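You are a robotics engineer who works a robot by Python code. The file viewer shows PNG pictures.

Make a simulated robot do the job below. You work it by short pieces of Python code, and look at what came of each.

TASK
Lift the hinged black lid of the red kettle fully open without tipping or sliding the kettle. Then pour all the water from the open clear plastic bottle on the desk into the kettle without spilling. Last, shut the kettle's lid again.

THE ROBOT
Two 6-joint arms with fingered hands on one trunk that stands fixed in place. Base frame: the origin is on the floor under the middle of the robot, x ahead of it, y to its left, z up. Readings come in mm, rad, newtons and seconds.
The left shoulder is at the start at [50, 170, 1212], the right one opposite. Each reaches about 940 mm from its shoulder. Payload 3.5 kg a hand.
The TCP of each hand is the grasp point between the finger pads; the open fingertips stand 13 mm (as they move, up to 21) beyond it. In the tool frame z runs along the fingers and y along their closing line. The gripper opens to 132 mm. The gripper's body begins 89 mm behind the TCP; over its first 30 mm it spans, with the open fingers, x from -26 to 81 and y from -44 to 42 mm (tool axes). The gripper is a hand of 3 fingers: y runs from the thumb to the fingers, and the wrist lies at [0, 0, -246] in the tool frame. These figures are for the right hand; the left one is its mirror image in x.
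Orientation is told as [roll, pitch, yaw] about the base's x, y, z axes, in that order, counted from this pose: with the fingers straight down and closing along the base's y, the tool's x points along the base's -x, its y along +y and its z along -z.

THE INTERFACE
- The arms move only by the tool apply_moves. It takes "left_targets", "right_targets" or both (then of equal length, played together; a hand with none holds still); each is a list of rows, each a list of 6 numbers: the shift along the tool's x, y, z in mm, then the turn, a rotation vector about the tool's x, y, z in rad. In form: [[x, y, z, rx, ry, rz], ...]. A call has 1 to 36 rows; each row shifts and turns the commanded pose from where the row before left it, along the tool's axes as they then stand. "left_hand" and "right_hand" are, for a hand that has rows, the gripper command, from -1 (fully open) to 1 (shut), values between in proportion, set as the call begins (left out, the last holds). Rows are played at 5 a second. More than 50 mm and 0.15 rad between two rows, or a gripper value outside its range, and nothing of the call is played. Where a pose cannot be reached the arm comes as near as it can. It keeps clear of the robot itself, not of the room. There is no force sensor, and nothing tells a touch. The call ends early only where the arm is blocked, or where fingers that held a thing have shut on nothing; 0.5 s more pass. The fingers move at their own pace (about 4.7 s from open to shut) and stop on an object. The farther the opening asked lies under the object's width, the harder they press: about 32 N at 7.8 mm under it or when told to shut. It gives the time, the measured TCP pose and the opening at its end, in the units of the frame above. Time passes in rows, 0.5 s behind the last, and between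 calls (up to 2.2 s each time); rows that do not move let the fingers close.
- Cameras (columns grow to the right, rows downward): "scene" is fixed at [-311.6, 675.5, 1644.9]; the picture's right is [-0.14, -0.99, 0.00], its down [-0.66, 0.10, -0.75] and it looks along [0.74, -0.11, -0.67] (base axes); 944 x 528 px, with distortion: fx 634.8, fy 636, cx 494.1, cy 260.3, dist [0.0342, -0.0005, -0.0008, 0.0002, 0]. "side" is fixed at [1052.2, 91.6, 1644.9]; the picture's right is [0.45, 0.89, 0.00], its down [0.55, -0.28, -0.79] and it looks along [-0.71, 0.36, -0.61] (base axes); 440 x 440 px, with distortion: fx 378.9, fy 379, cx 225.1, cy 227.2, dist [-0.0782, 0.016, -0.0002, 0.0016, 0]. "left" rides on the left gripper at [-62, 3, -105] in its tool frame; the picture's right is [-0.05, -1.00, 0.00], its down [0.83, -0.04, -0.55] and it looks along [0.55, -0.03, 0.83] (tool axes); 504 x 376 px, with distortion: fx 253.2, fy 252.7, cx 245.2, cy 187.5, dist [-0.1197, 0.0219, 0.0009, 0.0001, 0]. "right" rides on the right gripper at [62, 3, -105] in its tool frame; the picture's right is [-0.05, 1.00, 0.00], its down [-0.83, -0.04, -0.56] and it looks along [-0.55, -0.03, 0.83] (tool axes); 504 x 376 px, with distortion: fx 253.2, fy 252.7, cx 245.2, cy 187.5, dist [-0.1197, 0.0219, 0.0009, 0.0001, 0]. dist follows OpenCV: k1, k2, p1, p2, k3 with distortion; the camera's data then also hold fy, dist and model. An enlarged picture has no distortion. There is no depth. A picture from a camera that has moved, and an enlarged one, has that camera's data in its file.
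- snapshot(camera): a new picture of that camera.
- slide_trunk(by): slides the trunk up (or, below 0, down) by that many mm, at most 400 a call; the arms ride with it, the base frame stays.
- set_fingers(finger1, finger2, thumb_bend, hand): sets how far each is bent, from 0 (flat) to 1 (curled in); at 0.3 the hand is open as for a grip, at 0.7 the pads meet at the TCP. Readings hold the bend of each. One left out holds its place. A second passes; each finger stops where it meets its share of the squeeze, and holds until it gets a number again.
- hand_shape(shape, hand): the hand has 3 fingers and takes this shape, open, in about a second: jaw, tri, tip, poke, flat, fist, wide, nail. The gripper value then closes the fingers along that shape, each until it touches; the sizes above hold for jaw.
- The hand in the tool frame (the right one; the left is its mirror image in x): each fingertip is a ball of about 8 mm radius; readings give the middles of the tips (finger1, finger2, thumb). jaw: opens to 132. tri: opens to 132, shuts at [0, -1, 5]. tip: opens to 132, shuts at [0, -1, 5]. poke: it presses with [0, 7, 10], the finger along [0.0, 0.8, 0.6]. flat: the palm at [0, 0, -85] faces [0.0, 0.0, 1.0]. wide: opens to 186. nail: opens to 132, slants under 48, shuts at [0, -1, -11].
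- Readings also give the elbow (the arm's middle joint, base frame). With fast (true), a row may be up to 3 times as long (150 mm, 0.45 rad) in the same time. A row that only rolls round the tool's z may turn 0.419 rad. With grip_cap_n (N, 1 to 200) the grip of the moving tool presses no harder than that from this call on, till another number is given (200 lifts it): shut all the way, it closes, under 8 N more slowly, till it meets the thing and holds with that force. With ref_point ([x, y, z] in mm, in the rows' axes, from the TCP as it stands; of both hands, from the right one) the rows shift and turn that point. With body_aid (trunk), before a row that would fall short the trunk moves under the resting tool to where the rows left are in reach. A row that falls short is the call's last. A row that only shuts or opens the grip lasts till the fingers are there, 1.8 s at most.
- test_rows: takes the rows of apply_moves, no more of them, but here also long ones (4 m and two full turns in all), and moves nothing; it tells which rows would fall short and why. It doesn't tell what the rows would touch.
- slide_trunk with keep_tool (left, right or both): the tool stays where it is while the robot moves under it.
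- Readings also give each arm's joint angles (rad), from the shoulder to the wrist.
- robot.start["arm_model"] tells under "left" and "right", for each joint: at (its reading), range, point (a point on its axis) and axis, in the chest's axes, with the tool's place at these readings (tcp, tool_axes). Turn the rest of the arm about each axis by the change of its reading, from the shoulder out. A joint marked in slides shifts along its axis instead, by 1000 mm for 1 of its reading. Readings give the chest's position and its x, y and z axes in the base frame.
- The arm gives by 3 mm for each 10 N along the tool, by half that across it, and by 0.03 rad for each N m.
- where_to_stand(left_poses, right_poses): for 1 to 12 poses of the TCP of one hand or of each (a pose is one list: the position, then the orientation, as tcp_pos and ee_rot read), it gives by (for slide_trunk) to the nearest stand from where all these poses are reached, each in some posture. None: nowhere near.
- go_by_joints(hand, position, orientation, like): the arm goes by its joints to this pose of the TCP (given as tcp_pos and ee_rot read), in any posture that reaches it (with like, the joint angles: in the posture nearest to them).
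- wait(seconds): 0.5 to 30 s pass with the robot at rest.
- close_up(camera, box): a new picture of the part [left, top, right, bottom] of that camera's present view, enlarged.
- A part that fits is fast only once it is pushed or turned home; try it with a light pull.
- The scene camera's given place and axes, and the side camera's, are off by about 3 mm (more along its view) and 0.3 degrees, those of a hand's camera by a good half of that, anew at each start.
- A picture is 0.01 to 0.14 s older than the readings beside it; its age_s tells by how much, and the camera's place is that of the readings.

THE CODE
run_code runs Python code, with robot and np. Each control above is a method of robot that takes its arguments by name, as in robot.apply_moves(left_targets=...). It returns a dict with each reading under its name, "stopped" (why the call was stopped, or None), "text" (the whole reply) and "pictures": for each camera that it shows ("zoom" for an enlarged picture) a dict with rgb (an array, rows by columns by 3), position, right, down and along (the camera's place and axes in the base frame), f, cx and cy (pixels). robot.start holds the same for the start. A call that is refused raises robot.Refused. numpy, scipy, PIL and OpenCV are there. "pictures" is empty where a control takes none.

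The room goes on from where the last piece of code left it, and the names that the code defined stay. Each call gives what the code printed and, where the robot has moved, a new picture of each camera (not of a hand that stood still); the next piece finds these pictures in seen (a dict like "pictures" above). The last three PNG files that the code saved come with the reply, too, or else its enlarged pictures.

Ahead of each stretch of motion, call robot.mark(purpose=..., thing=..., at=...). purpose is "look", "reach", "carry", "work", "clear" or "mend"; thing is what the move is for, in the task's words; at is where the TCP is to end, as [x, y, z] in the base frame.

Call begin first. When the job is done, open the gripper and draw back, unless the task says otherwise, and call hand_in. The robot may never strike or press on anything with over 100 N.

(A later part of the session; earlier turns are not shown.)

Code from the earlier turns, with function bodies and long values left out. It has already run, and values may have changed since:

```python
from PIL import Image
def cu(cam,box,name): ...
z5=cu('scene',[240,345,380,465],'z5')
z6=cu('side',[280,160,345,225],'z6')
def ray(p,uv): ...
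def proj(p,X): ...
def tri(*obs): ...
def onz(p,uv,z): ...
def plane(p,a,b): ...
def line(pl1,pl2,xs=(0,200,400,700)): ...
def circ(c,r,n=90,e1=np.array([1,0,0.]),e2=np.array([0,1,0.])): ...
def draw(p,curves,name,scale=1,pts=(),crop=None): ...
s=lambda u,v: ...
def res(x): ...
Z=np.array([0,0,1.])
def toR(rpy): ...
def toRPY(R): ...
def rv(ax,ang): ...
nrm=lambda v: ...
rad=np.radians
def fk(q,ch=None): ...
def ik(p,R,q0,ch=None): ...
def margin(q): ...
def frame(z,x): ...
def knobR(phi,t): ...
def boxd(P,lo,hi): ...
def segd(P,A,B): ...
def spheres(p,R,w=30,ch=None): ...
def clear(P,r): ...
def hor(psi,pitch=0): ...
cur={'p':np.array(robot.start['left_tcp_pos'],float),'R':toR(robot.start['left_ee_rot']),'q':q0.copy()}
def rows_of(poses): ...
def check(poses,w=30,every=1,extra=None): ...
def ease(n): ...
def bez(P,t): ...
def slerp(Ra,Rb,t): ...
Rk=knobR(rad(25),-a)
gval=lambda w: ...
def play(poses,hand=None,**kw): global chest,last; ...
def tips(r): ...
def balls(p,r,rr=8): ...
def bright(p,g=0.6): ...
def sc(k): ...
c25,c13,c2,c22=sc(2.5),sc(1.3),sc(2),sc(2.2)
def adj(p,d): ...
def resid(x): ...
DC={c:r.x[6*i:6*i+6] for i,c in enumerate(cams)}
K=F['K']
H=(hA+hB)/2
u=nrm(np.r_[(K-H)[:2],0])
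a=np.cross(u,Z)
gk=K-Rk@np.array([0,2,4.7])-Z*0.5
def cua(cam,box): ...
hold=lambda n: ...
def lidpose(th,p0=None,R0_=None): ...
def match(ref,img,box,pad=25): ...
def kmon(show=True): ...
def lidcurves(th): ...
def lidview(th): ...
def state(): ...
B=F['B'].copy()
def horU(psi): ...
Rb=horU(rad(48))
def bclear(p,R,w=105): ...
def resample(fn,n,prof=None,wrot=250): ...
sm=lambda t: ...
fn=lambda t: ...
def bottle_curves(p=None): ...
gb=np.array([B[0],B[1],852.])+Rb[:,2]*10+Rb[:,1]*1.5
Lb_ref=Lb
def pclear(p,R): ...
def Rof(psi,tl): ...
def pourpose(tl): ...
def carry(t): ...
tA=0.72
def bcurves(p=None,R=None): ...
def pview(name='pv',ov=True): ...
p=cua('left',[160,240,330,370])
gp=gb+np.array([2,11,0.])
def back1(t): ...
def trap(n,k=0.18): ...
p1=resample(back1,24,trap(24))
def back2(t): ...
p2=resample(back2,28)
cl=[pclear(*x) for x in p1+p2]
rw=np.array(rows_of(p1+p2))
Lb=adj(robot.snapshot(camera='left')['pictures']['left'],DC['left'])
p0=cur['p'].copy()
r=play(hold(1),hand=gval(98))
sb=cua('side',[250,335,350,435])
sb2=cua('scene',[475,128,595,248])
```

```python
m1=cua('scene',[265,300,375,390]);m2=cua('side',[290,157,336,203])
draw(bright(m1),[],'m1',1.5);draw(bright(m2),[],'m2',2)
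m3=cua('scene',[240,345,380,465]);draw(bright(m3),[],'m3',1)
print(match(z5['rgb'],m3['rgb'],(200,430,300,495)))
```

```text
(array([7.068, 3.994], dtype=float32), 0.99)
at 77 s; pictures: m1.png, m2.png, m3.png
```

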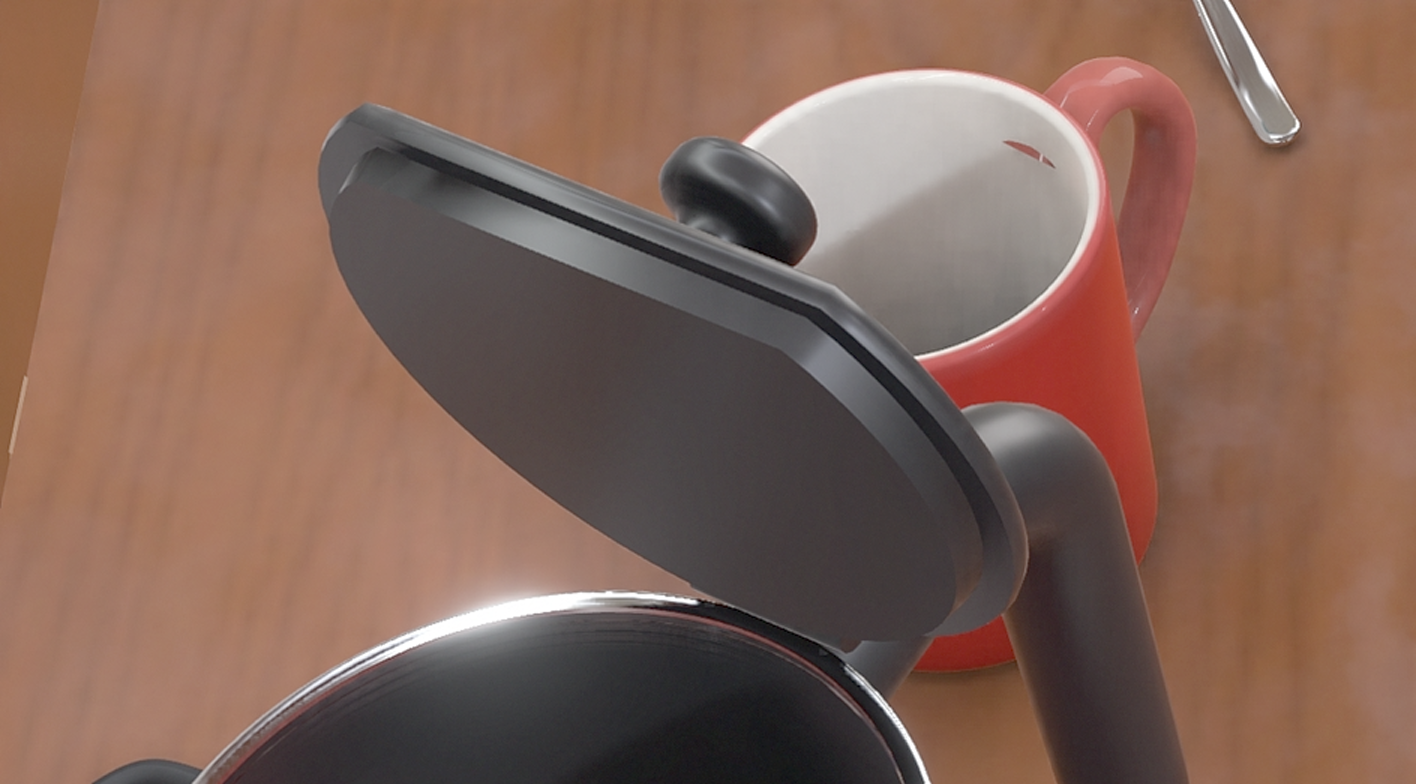

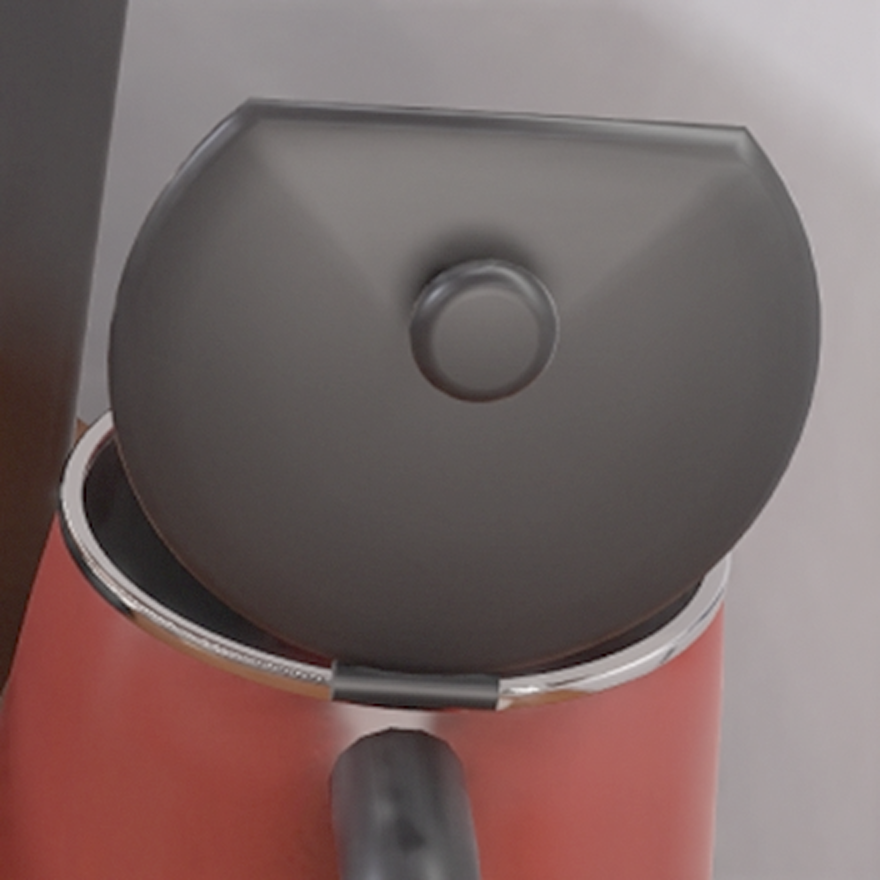

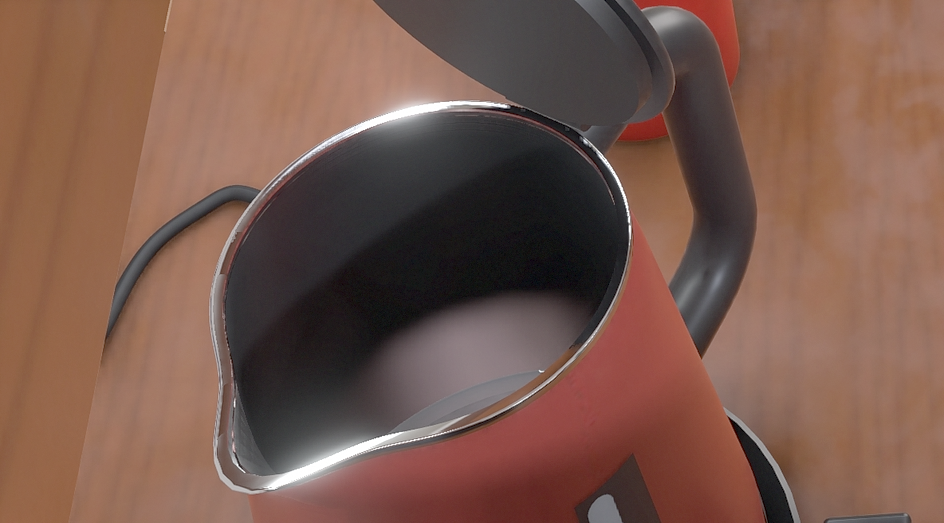

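```python
c15=sc(1.5)
K2,e=tri((m1,c15(739,204)),(m2,c2(484,330)));print('knob now',K2,e,'model81',H+rv(a,rad(81))@(K-H))
hA2=onz(m2,c2(498,692),H[2]);hB2=onz(m2,c2(333,682),H[2]);H2=(hA2+hB2)/2;print('hinge',H2,H2-H)
z5a=adj(z5,DC['scene']);sp0=onz(z5a,(226,482),972);sp1=onz(z5a,(233.07,486),972);print(sp0,sp1-sp0)
ang=lambda v:np.degrees(np.arctan2(v[1],v[0]))
dyaw=ang(sp1-H2)-ang(sp0-H);print('yaw',dyaw)
Y=rv(Z,rad(dyaw));u2,a2=Y@u,Y@a
v=K2-H2;th2=np.degrees(np.arctan2(v[2],v@u2)-np.arctan2((K-H)[2],(K-H)@u));print('open',th2,'radius',np.hypot(v[2],v@u2),np.linalg.norm(K-H),'lateral',v@a2)
gk2=H2+Y@(gk-H);Rk2=Y@Rk
def lid2(t):
    Q=rv(a2,rad(t));return H2+Q@(gk2-H2),Q@Rk2
pg,Rg=lid2(th2);print(pg,lidpose(82)[0])
pre2=pg-Rg[:,2]*35
B=B+np.array([0,11,0.])
p0=cur['p'].copy();pb=p0-Rb[:,2]*62+Z*10
out=[(p0+(pb-p0)*t,Rb) for t in (0.1,0.3,0.55,0.8,1)]
fn=lambda t:(bez([pb,pb-Rb[:,2]*85+Z*20,[520,430,960],pre2-Rg[:,2]*140,pre2],t),slerp(Rb,Rg,sm((t-0.06)/0.92)))
path=resample(fn,28)
check(out+path,w=98,every=2,extra=lambda p,R:bclear(p,R,98))
```

```text
knob now [ 255.365  807.733 1052.573] [0.2, 0.2] model81 [ 254.661  808.447 1052.439]
hinge [245.982 814.343 975.647] [ 0.013 -0.145  0.   ]
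[130.187 895.435 972.   ] [-1.513 -2.05   0.   ]
yaw 0.986582910010867
open 81.63577542481012 radius 77.77711015266 77.51842041447944 lateral -0.27171673767393667
[ 257.709  804.096 1050.888] [ 257.91   803.767 1050.788]
n 33 max step 30.8 0.124
0 [742. 434. 852.] [ 0.15  0.98  0.    0.22 -2.17 -0.87  0.82] 0.057 {'hutch': 498, 'mw': 382, 'desk': 24, 'handle': 486, 'mug': 375} 14
2 [723. 413. 857.] [ 0.12  0.96  0.    0.2  -2.15 -0.9   0.81] 0.077 {'hutch': 510, 'mw': 379, 'desk': 44, 'handle': 486, 'mug': 381} 16
4 [705. 392. 861.] [ 0.08  0.95  0.    0.18 -2.12 -0.94  0.8 ] 0.096 {'hutch': 524, 'mw': 376, 'desk': 65, 'handle': 487, 'mug': 388} 30
6 [687. 379. 868.] [ 0.06  0.94  0.    0.16 -2.1  -0.96  0.8 ] 0.115 {'hutch': 529, 'mw': 371, 'desk': 79, 'handle': 484, 'mug': 392} 46
8 [657. 376. 883.] [ 0.04  0.93  0.    0.14 -2.09 -1.03  0.85] 0.138 {'hutch': 526, 'mw': 363, 'desk': 90, 'handle': 469, 'mug': 383} 53
10 [625. 386. 900.] [ 0.04  0.92  0.    0.13 -2.08 -1.14  0.96] 0.127 {'hutch': 514, 'mw': 357, 'desk': 92, 'handle': 443, 'mug': 365} 56
12 [591. 406. 920.] [ 0.05  0.91  0.    0.12 -2.04 -1.26  1.09] 0.119 {'hutch': 495, 'mw': 351, 'desk': 92, 'handle': 411, 'mug': 342} 64
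14 [554. 434. 940.] [ 0.09  0.92  0.    0.11 -2.   -1.37  1.24] 0.113 {'hutch': 470, 'mw': 344, 'desk': 95, 'handle': 373, 'mug': 315} 89
16 [517. 469. 962.] [ 0.14  0.96  0.    0.11 -1.93 -1.45  1.39] 0.107 {'hutch': 425, 'mw': 335, 'desk': 111, 'handle': 332, 'mug': 286} 133
18 [478. 508. 984.] [ 0.22  1.01  0.    0.1  -1.86 -1.5   1.53] 0.101 {'hutch': 373, 'mw': 324, 'desk': 143, 'handle': 288, 'mug': 256} 152
20 [ 440.  551. 1004.] [ 0.32  1.07  0.    0.1  -1.78 -1.52  1.65] 0.096 {'hutch': 319, 'mw': 311, 'desk': 164, 'handle': 241, 'mug': 227} 169
22 [ 402.  596. 1023.] [ 0.42  1.15  0.    0.09 -1.69 -1.5   1.74] 0.092 {'hutch': 264, 'mw': 296, 'desk': 189, 'handle': 193, 'mug': 202} 190
24 [ 367.  641. 1038.] [ 0.53  1.22  0.    0.09 -1.62 -1.46  1.79] 0.093 {'hutch': 212, 'mw': 280, 'desk': 206, 'handle': 145, 'mug': 183} 201
26 [ 335.  685. 1049.] [ 0.64  1.28  0.    0.1  -1.55 -1.4   1.82] 0.098 {'hutch': 166, 'mw': 263, 'desk': 218, 'handle': 100, 'mug': 172} 227
28 [ 308.  724. 1056.] [ 0.73  1.32  0.    0.11 -1.51 -1.34  1.83] 0.107 {'hutch': 129, 'mw': 248, 'desk': 226, 'handle': 63, 'mug': 169} 259
30 [ 288.  755. 1057.] [ 0.8   1.34  0.    0.12 -1.5  -1.29  1.83] 0.116 {'hutch': 104, 'mw': 233, 'desk': 228, 'handle': 37, 'mug': 167} 286
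32 [ 276.  774. 1056.] [ 0.84  1.34  0.    0.12 -1.51 -1.25  1.83] 0.123 {'hutch': 93, 'mw': 222, 'desk': 226, 'handle': 26, 'mug': 166} 302
every row is in reach
left fingertips at the last pose, as now bent (base frame): [[275.0, 791.0, 1113.0], [255.0, 778.0, 1112.0], [280.0, 773.0, 998.0]]
at 77 s; pictures: scene, side
```

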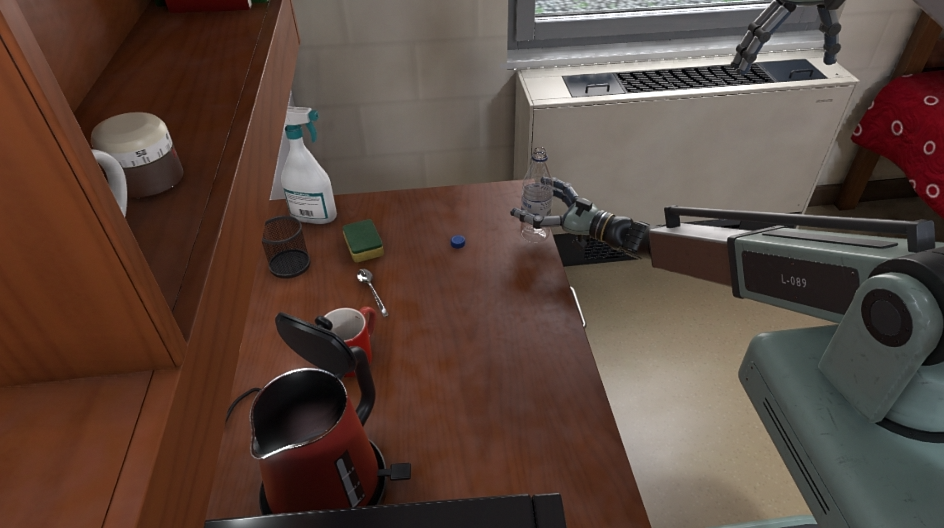

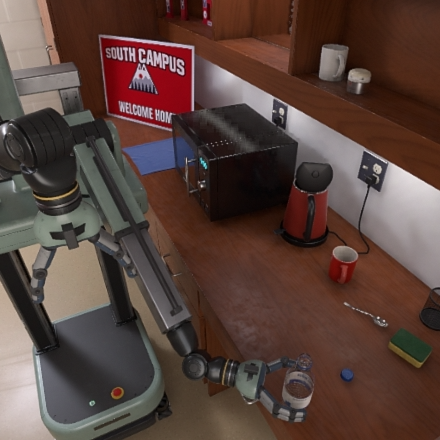

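```python
r=play(out)
def fn2(t):
    return fn(t/0.9) if t<0.9 else (pre2+(pg-pre2)*(t-0.9)/0.1,Rg)
path=resample(fn2,32,trap(32,0.25))
robot.mark(purpose='reach',thing='knob of the kettle lid',at=[float(v) for v in pg])
r=play(path,hand=gval(42))
kmon()
L4=cua('left',[170,110,330,230]);draw(bright(L4),[],'L4',2)
m1b=cua('scene',[265,300,375,390]);draw(bright(m1b),[],'m1b',1.2);print(match(m1['rgb'],m1b['rgb'],(200,55,300,150)))
```

```text
stopped: None t 78.3 pos [702.6 391.3 861.4] err [-1.931 -0.735  0.1  ] rot err [-0.004  0.002  0.003] w 98.6 tips [[-12.3, 57.2, 6.3], [12.3, 57.5, 5.4], [0.4, -57.5, 3.9]] chest [  -0.1    0.4 1210.5]
stopped: None t 85.2 pos [ 257.7  806.1 1052.4] err [-0.009  2.004  1.512] rot err [-0.002 -0.001 -0.001] w 42.5 tips [[-12.2, 28.4, 5.6], [12.1, 29.2, 5.2], [-0.2, -30.1, 3.8]] chest [  -0.3    1.  1210.5]
spout [2.  1.1] 0.99 | gauge [ 2.3 -0.5] 0.99 | switch [ 1.  -1.4] 0.96 | side handle [ 1.  -0.1] 0.99 | side switch [-0.4  1. ] 0.99 | 
(array([0.001, 0.01 ], dtype=float32), 1.0)
at 85 s; pictures: scene, left, side, L4.png, m1b.png
```

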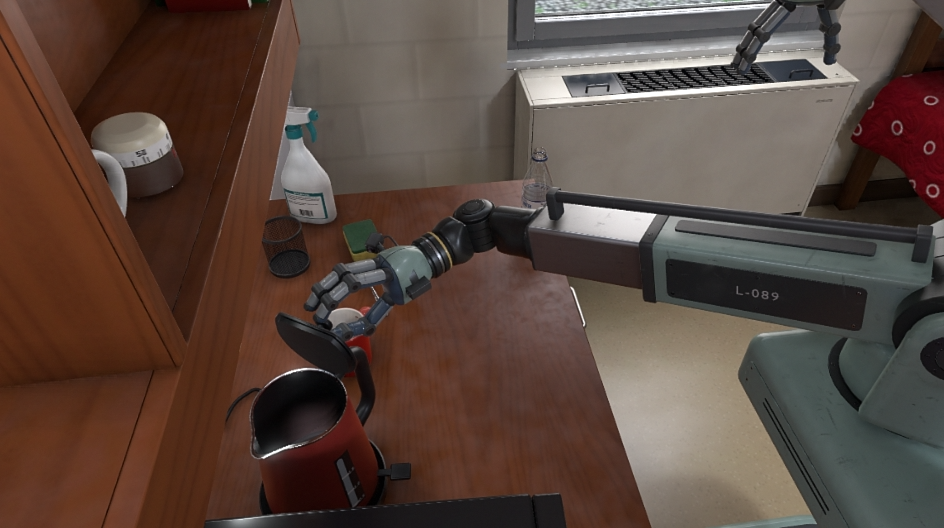

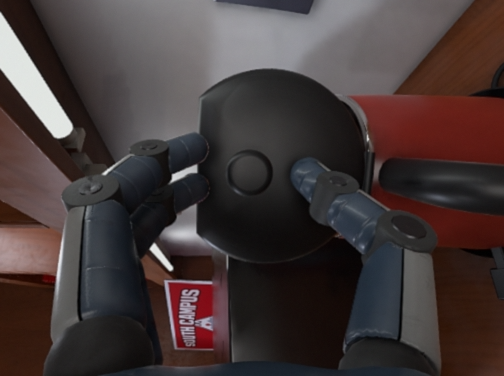

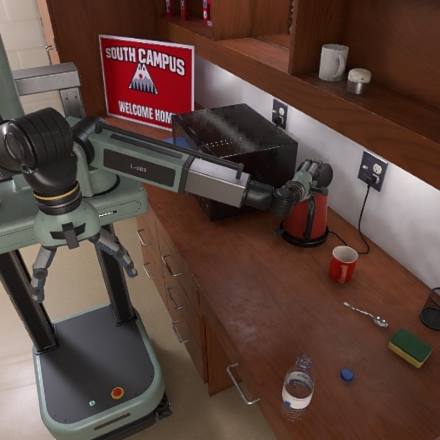

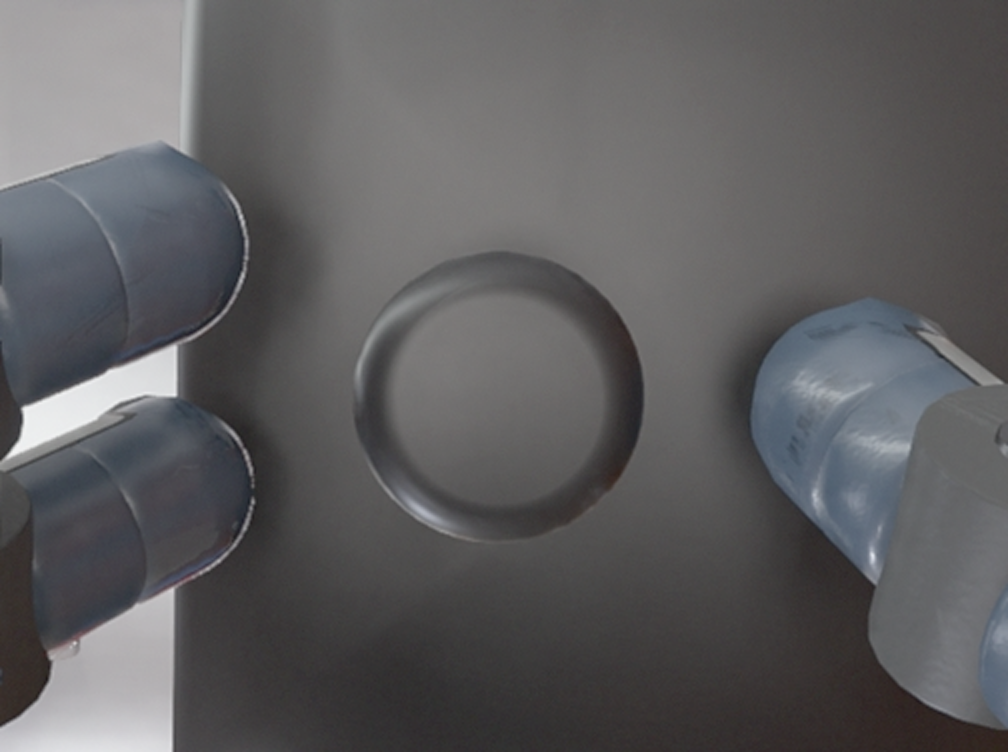

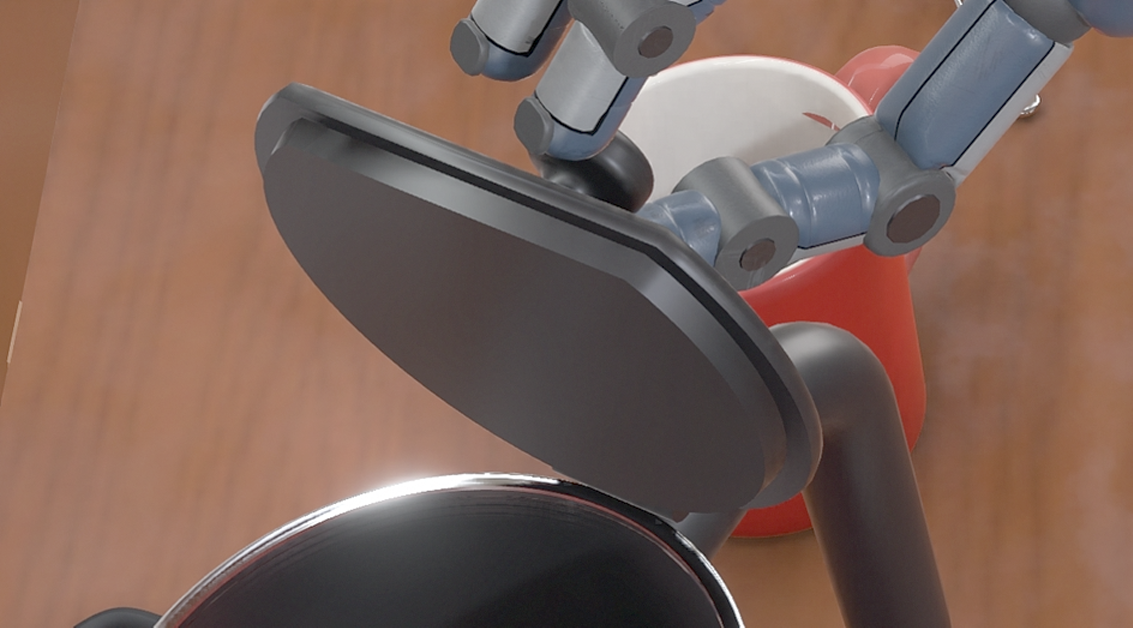

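```python
off=-Z*1.5
r=play([(pg+off,Rg)]*8,hand=1,grip_cap_n=6)
if r['left_width']>19: r=play(hold(1),hand=1)
kmon()
assert 10<r['left_width']<21
robot.mark(purpose='work',thing='shut the kettle lid',at=[float(v) for v in gk2])
path=[]
for t in trap(26,0.25):
    p,R=lid2(th2+(-0.6-th2)*t);path.append((p+off*(1-t),R))
r=play(path);lidview(0)
```

```text
stopped: None t 87.3 pos [ 257.9  805.1 1049.2] err [ 0.191  1.004 -0.188] rot err [-0.002 -0.001 -0.004] w 15.1 tips [[-11.6, 15.4, 4.6], [12.3, 13.6, 4.4], [-0.1, -16.8, 3.5]] chest [  -0.3    1.  1210.5]
spout [2.  1.1] 0.99 | gauge [ 2.3 -0.5] 0.99 | switch [ 1.  -1.4] 0.96 | side handle [ 1.  -0.1] 0.99 | side switch [-0.4  1. ] 0.99 | 
stopped: None t 93.4 pos [ 184.7  853.5 1001.6] err [0.036 0.489 0.484] rot err [0.002 0.003 0.   ] w 14.8 tips [[-11.6, 15.4, 4.6], [12.3, 13.6, 4.4], [-0.1, -16.8, 3.5]] chest [  -0.6    1.3 1210.5]
spout [1.6 1.4] 0.9 | gauge [ 2.4 -0.5] 0.97 | switch [ 1.2 -1.5] 0.96 | side handle [ 1.  -0.1] 0.99 | side switch [-0.6  1.1] 0.99 |
at 93 s; pictures: scene, left, side, lv.png
```

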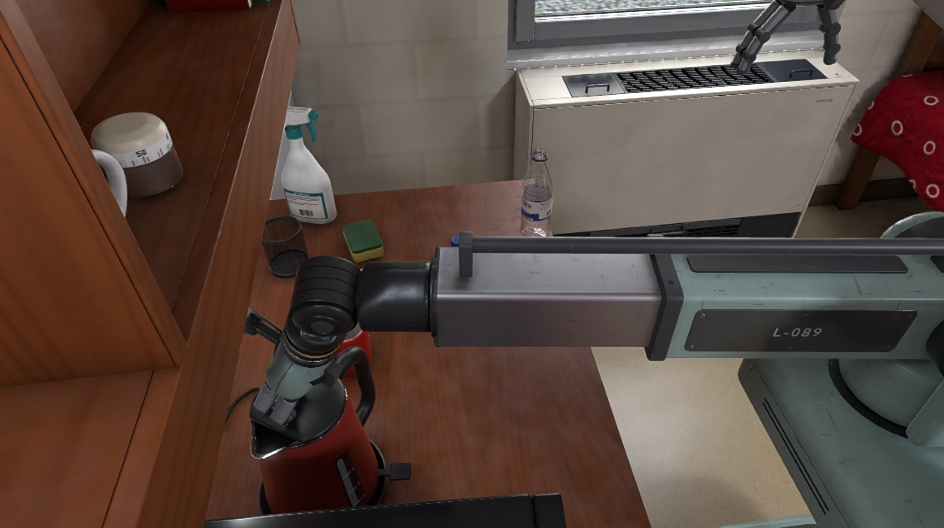

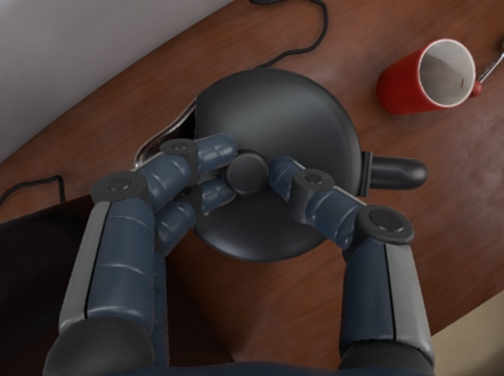

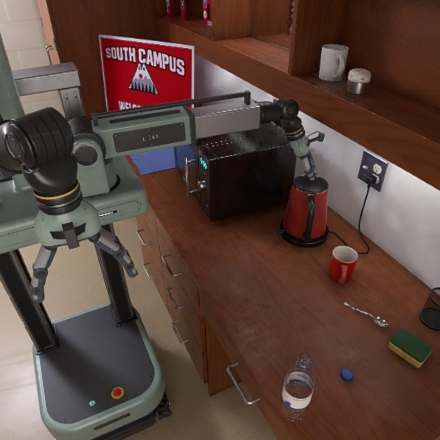

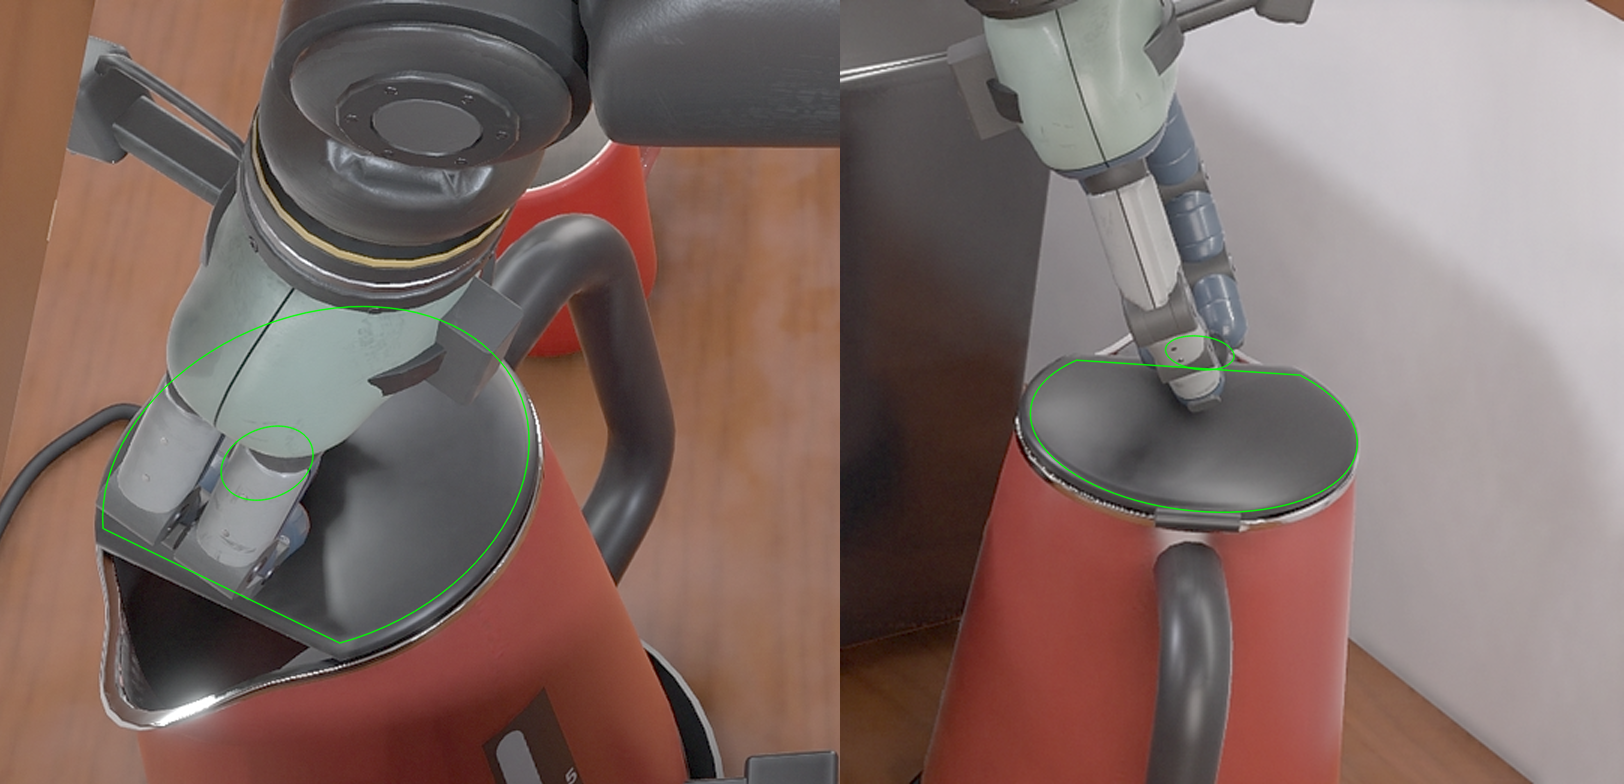

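```python
m3=cua('scene',[240,345,380,465])
A=draw(bright(z5),[],None,2,crop=(190,260,640,510));B_=draw(bright(m3),[],None,2,crop=(196,263,646,513))
Image.fromarray(np.vstack([A,B_])).save('cmp.png')
print(match(z5['rgb'],m3['rgb'],(200,430,260,495)),match(z5['rgb'],m3['rgb'],(400,400,480,428)))
```

```text
(array([7.599, 4.342], dtype=float32), 0.98) (array([5.08, 2.09], dtype=float32), 0.65)
at 93 s; pictures: cmp.png
```

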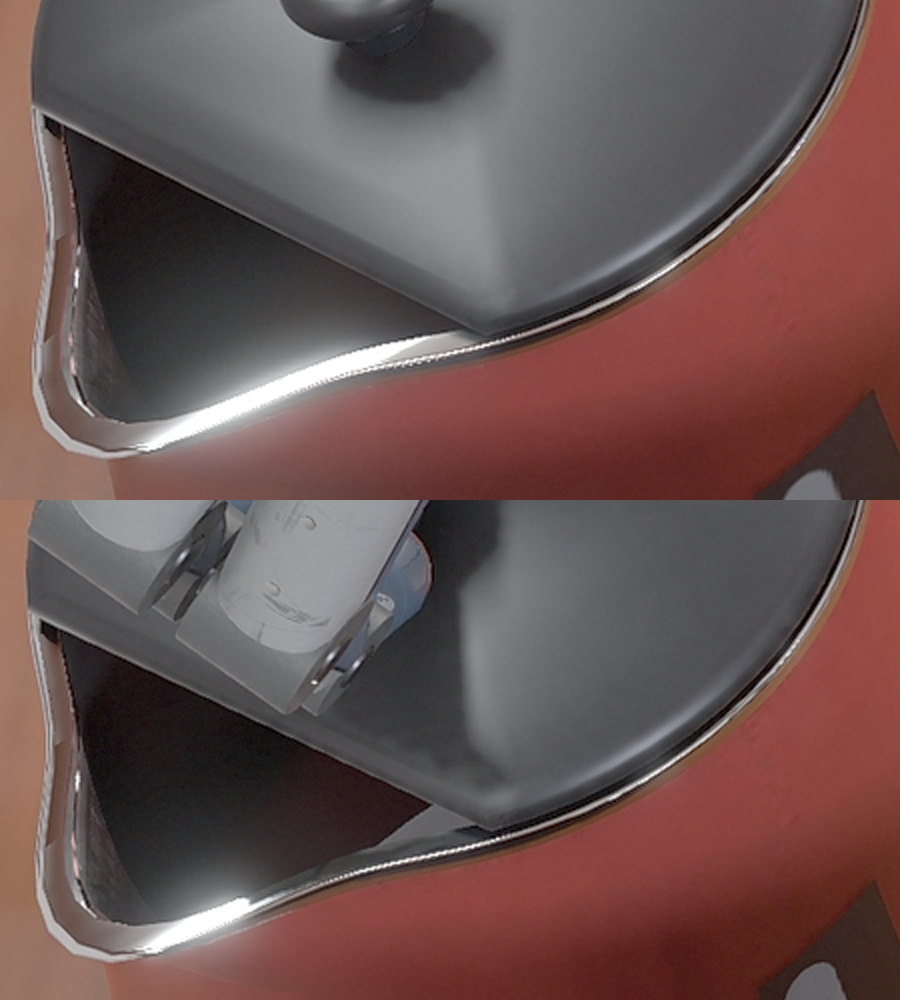

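```python
pend=np.array([215,640,1125.])
robot.mark(purpose='clear',thing='kettle lid',at=[float(v) for v in pend])
r=play(hold(1),hand=gval(42))
p0,Ra=cur['p'].copy(),cur['R'].copy()
fn=lambda t:(bez([p0,p0+Z*35-a*18,p0+Z*25-a*110,pend],t),Ra)
path=resample(fn,14)
cl=[clear(*spheres(p,R,50)) for p,R in path];print({k:min(c[k] for c in cl) for k in cl[0]});print([ (p-p0).round() for p,R in path[:4]])
assert min(c['hutch'] for c in cl)>=20
r=play(path)
kmon()
m3=cua('scene',[220,320,440,528]);draw(bright(m3),[],'end1',1.3)
m4=cua('side',[250,150,370,290]);draw(bright(m4),[],'end2',2)
m5=cua('scene',[240,345,380,465]);m6=cua('side',[280,160,345,225])
da,_=match(z5['rgb'],m5['rgb'],(322,196,420,286));db,_=match(z6['rgb'],m6['rgb'],(190,92,242,138))
print('knob',tri((m5,np.array([371,241])+da),(m6,np.array([215,107])+db)),tri((adj(z5,DC['scene']),(371,241)),(adj(z6,DC['side']),(215,107))))
```

```text
stopped: None t 94.8 pos [ 183.7  854.2 1002. ] err [-0.964  1.189  0.884] rot err [0.003 0.004 0.001] w 43.0 tips [[-12.2, 30.3, 5.4], [12.2, 29.3, 4.7], [0.1, -29.5, 3.6]] chest [  -0.6    1.2 1210.5]
{'hutch': 23, 'mw': 91, 'desk': 227, 'handle': 40, 'mug': 220}
[array([-2., -3.,  6.]), array([ -7., -11.,  14.]), array([-14., -24.,  21.]), array([-20., -42.,  29.])]
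stopped: None t 98.2 pos [ 214.3  640.9 1126.2] err [-0.7  0.9  1.2] rot err [-0.005  0.003  0.002] w 42.8 tips [[-12.2, 30.3, 5.4], [12.2, 29.3, 4.7], [0.1, -29.5, 3.6]] chest [  -0.6    0.9 1210.5]
spout [2.1 1.1] 0.99 | gauge [ 2.4 -0.3] 0.98 | switch [ 1.2 -1.5] 0.96 | side handle [ 1.1 -0.1] 0.99 | side switch [-0.6  1.1] 0.99 | 
knob (array([183.729, 855.484, 998.388]), [0.1, 0.1]) (array([184.768, 856.853, 998.278]), [0.0, 0.0])
at 98 s; pictures: scene, left, side, end1.png, end2.png
```

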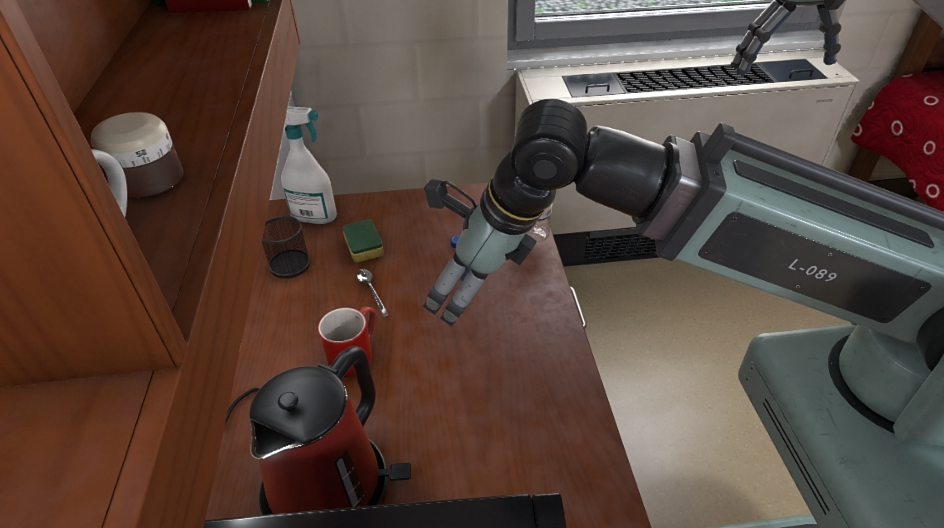

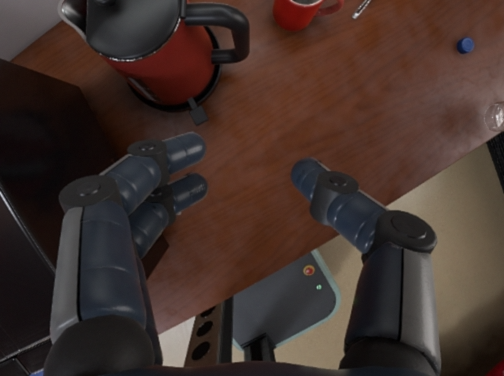

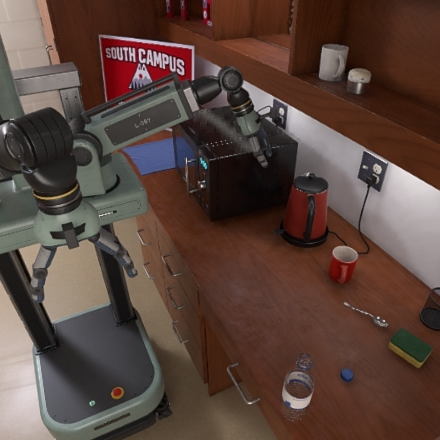

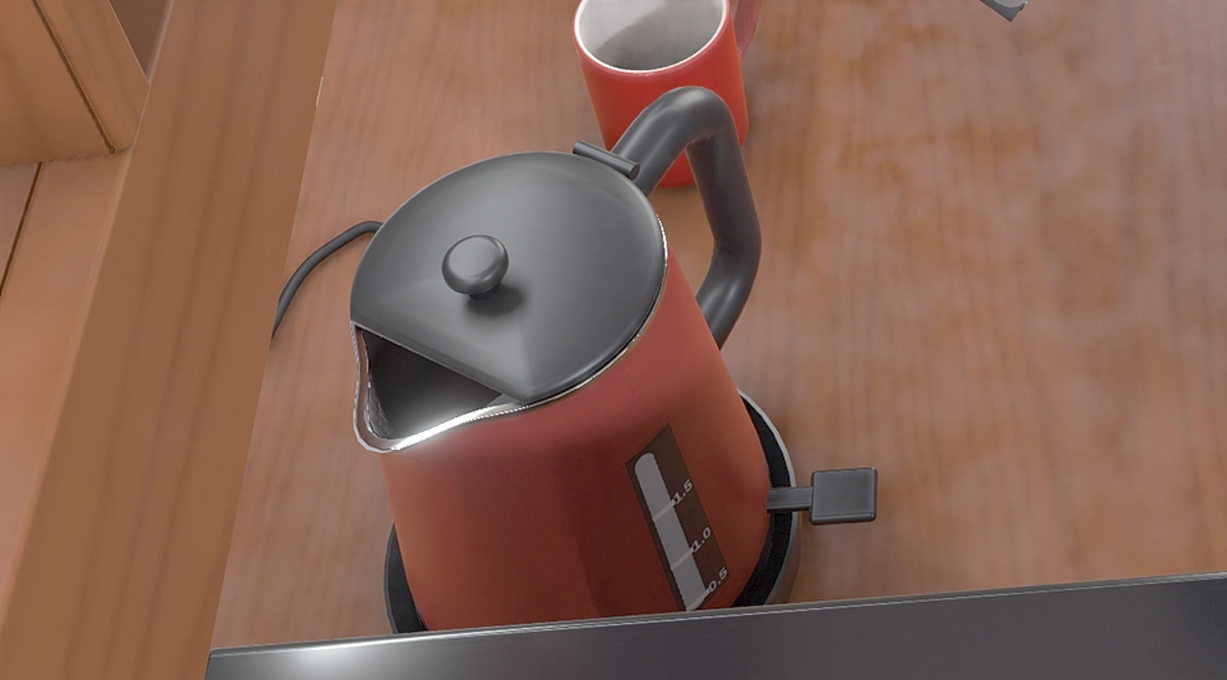

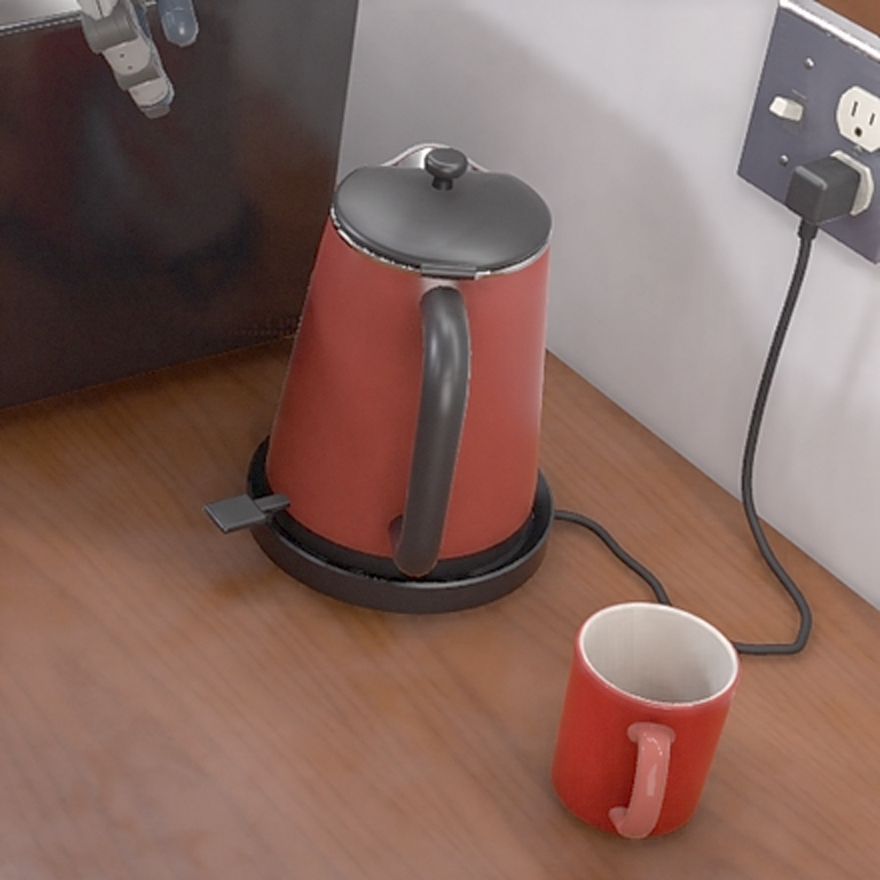

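Request:
hand_in()

```text
Handed in.
```

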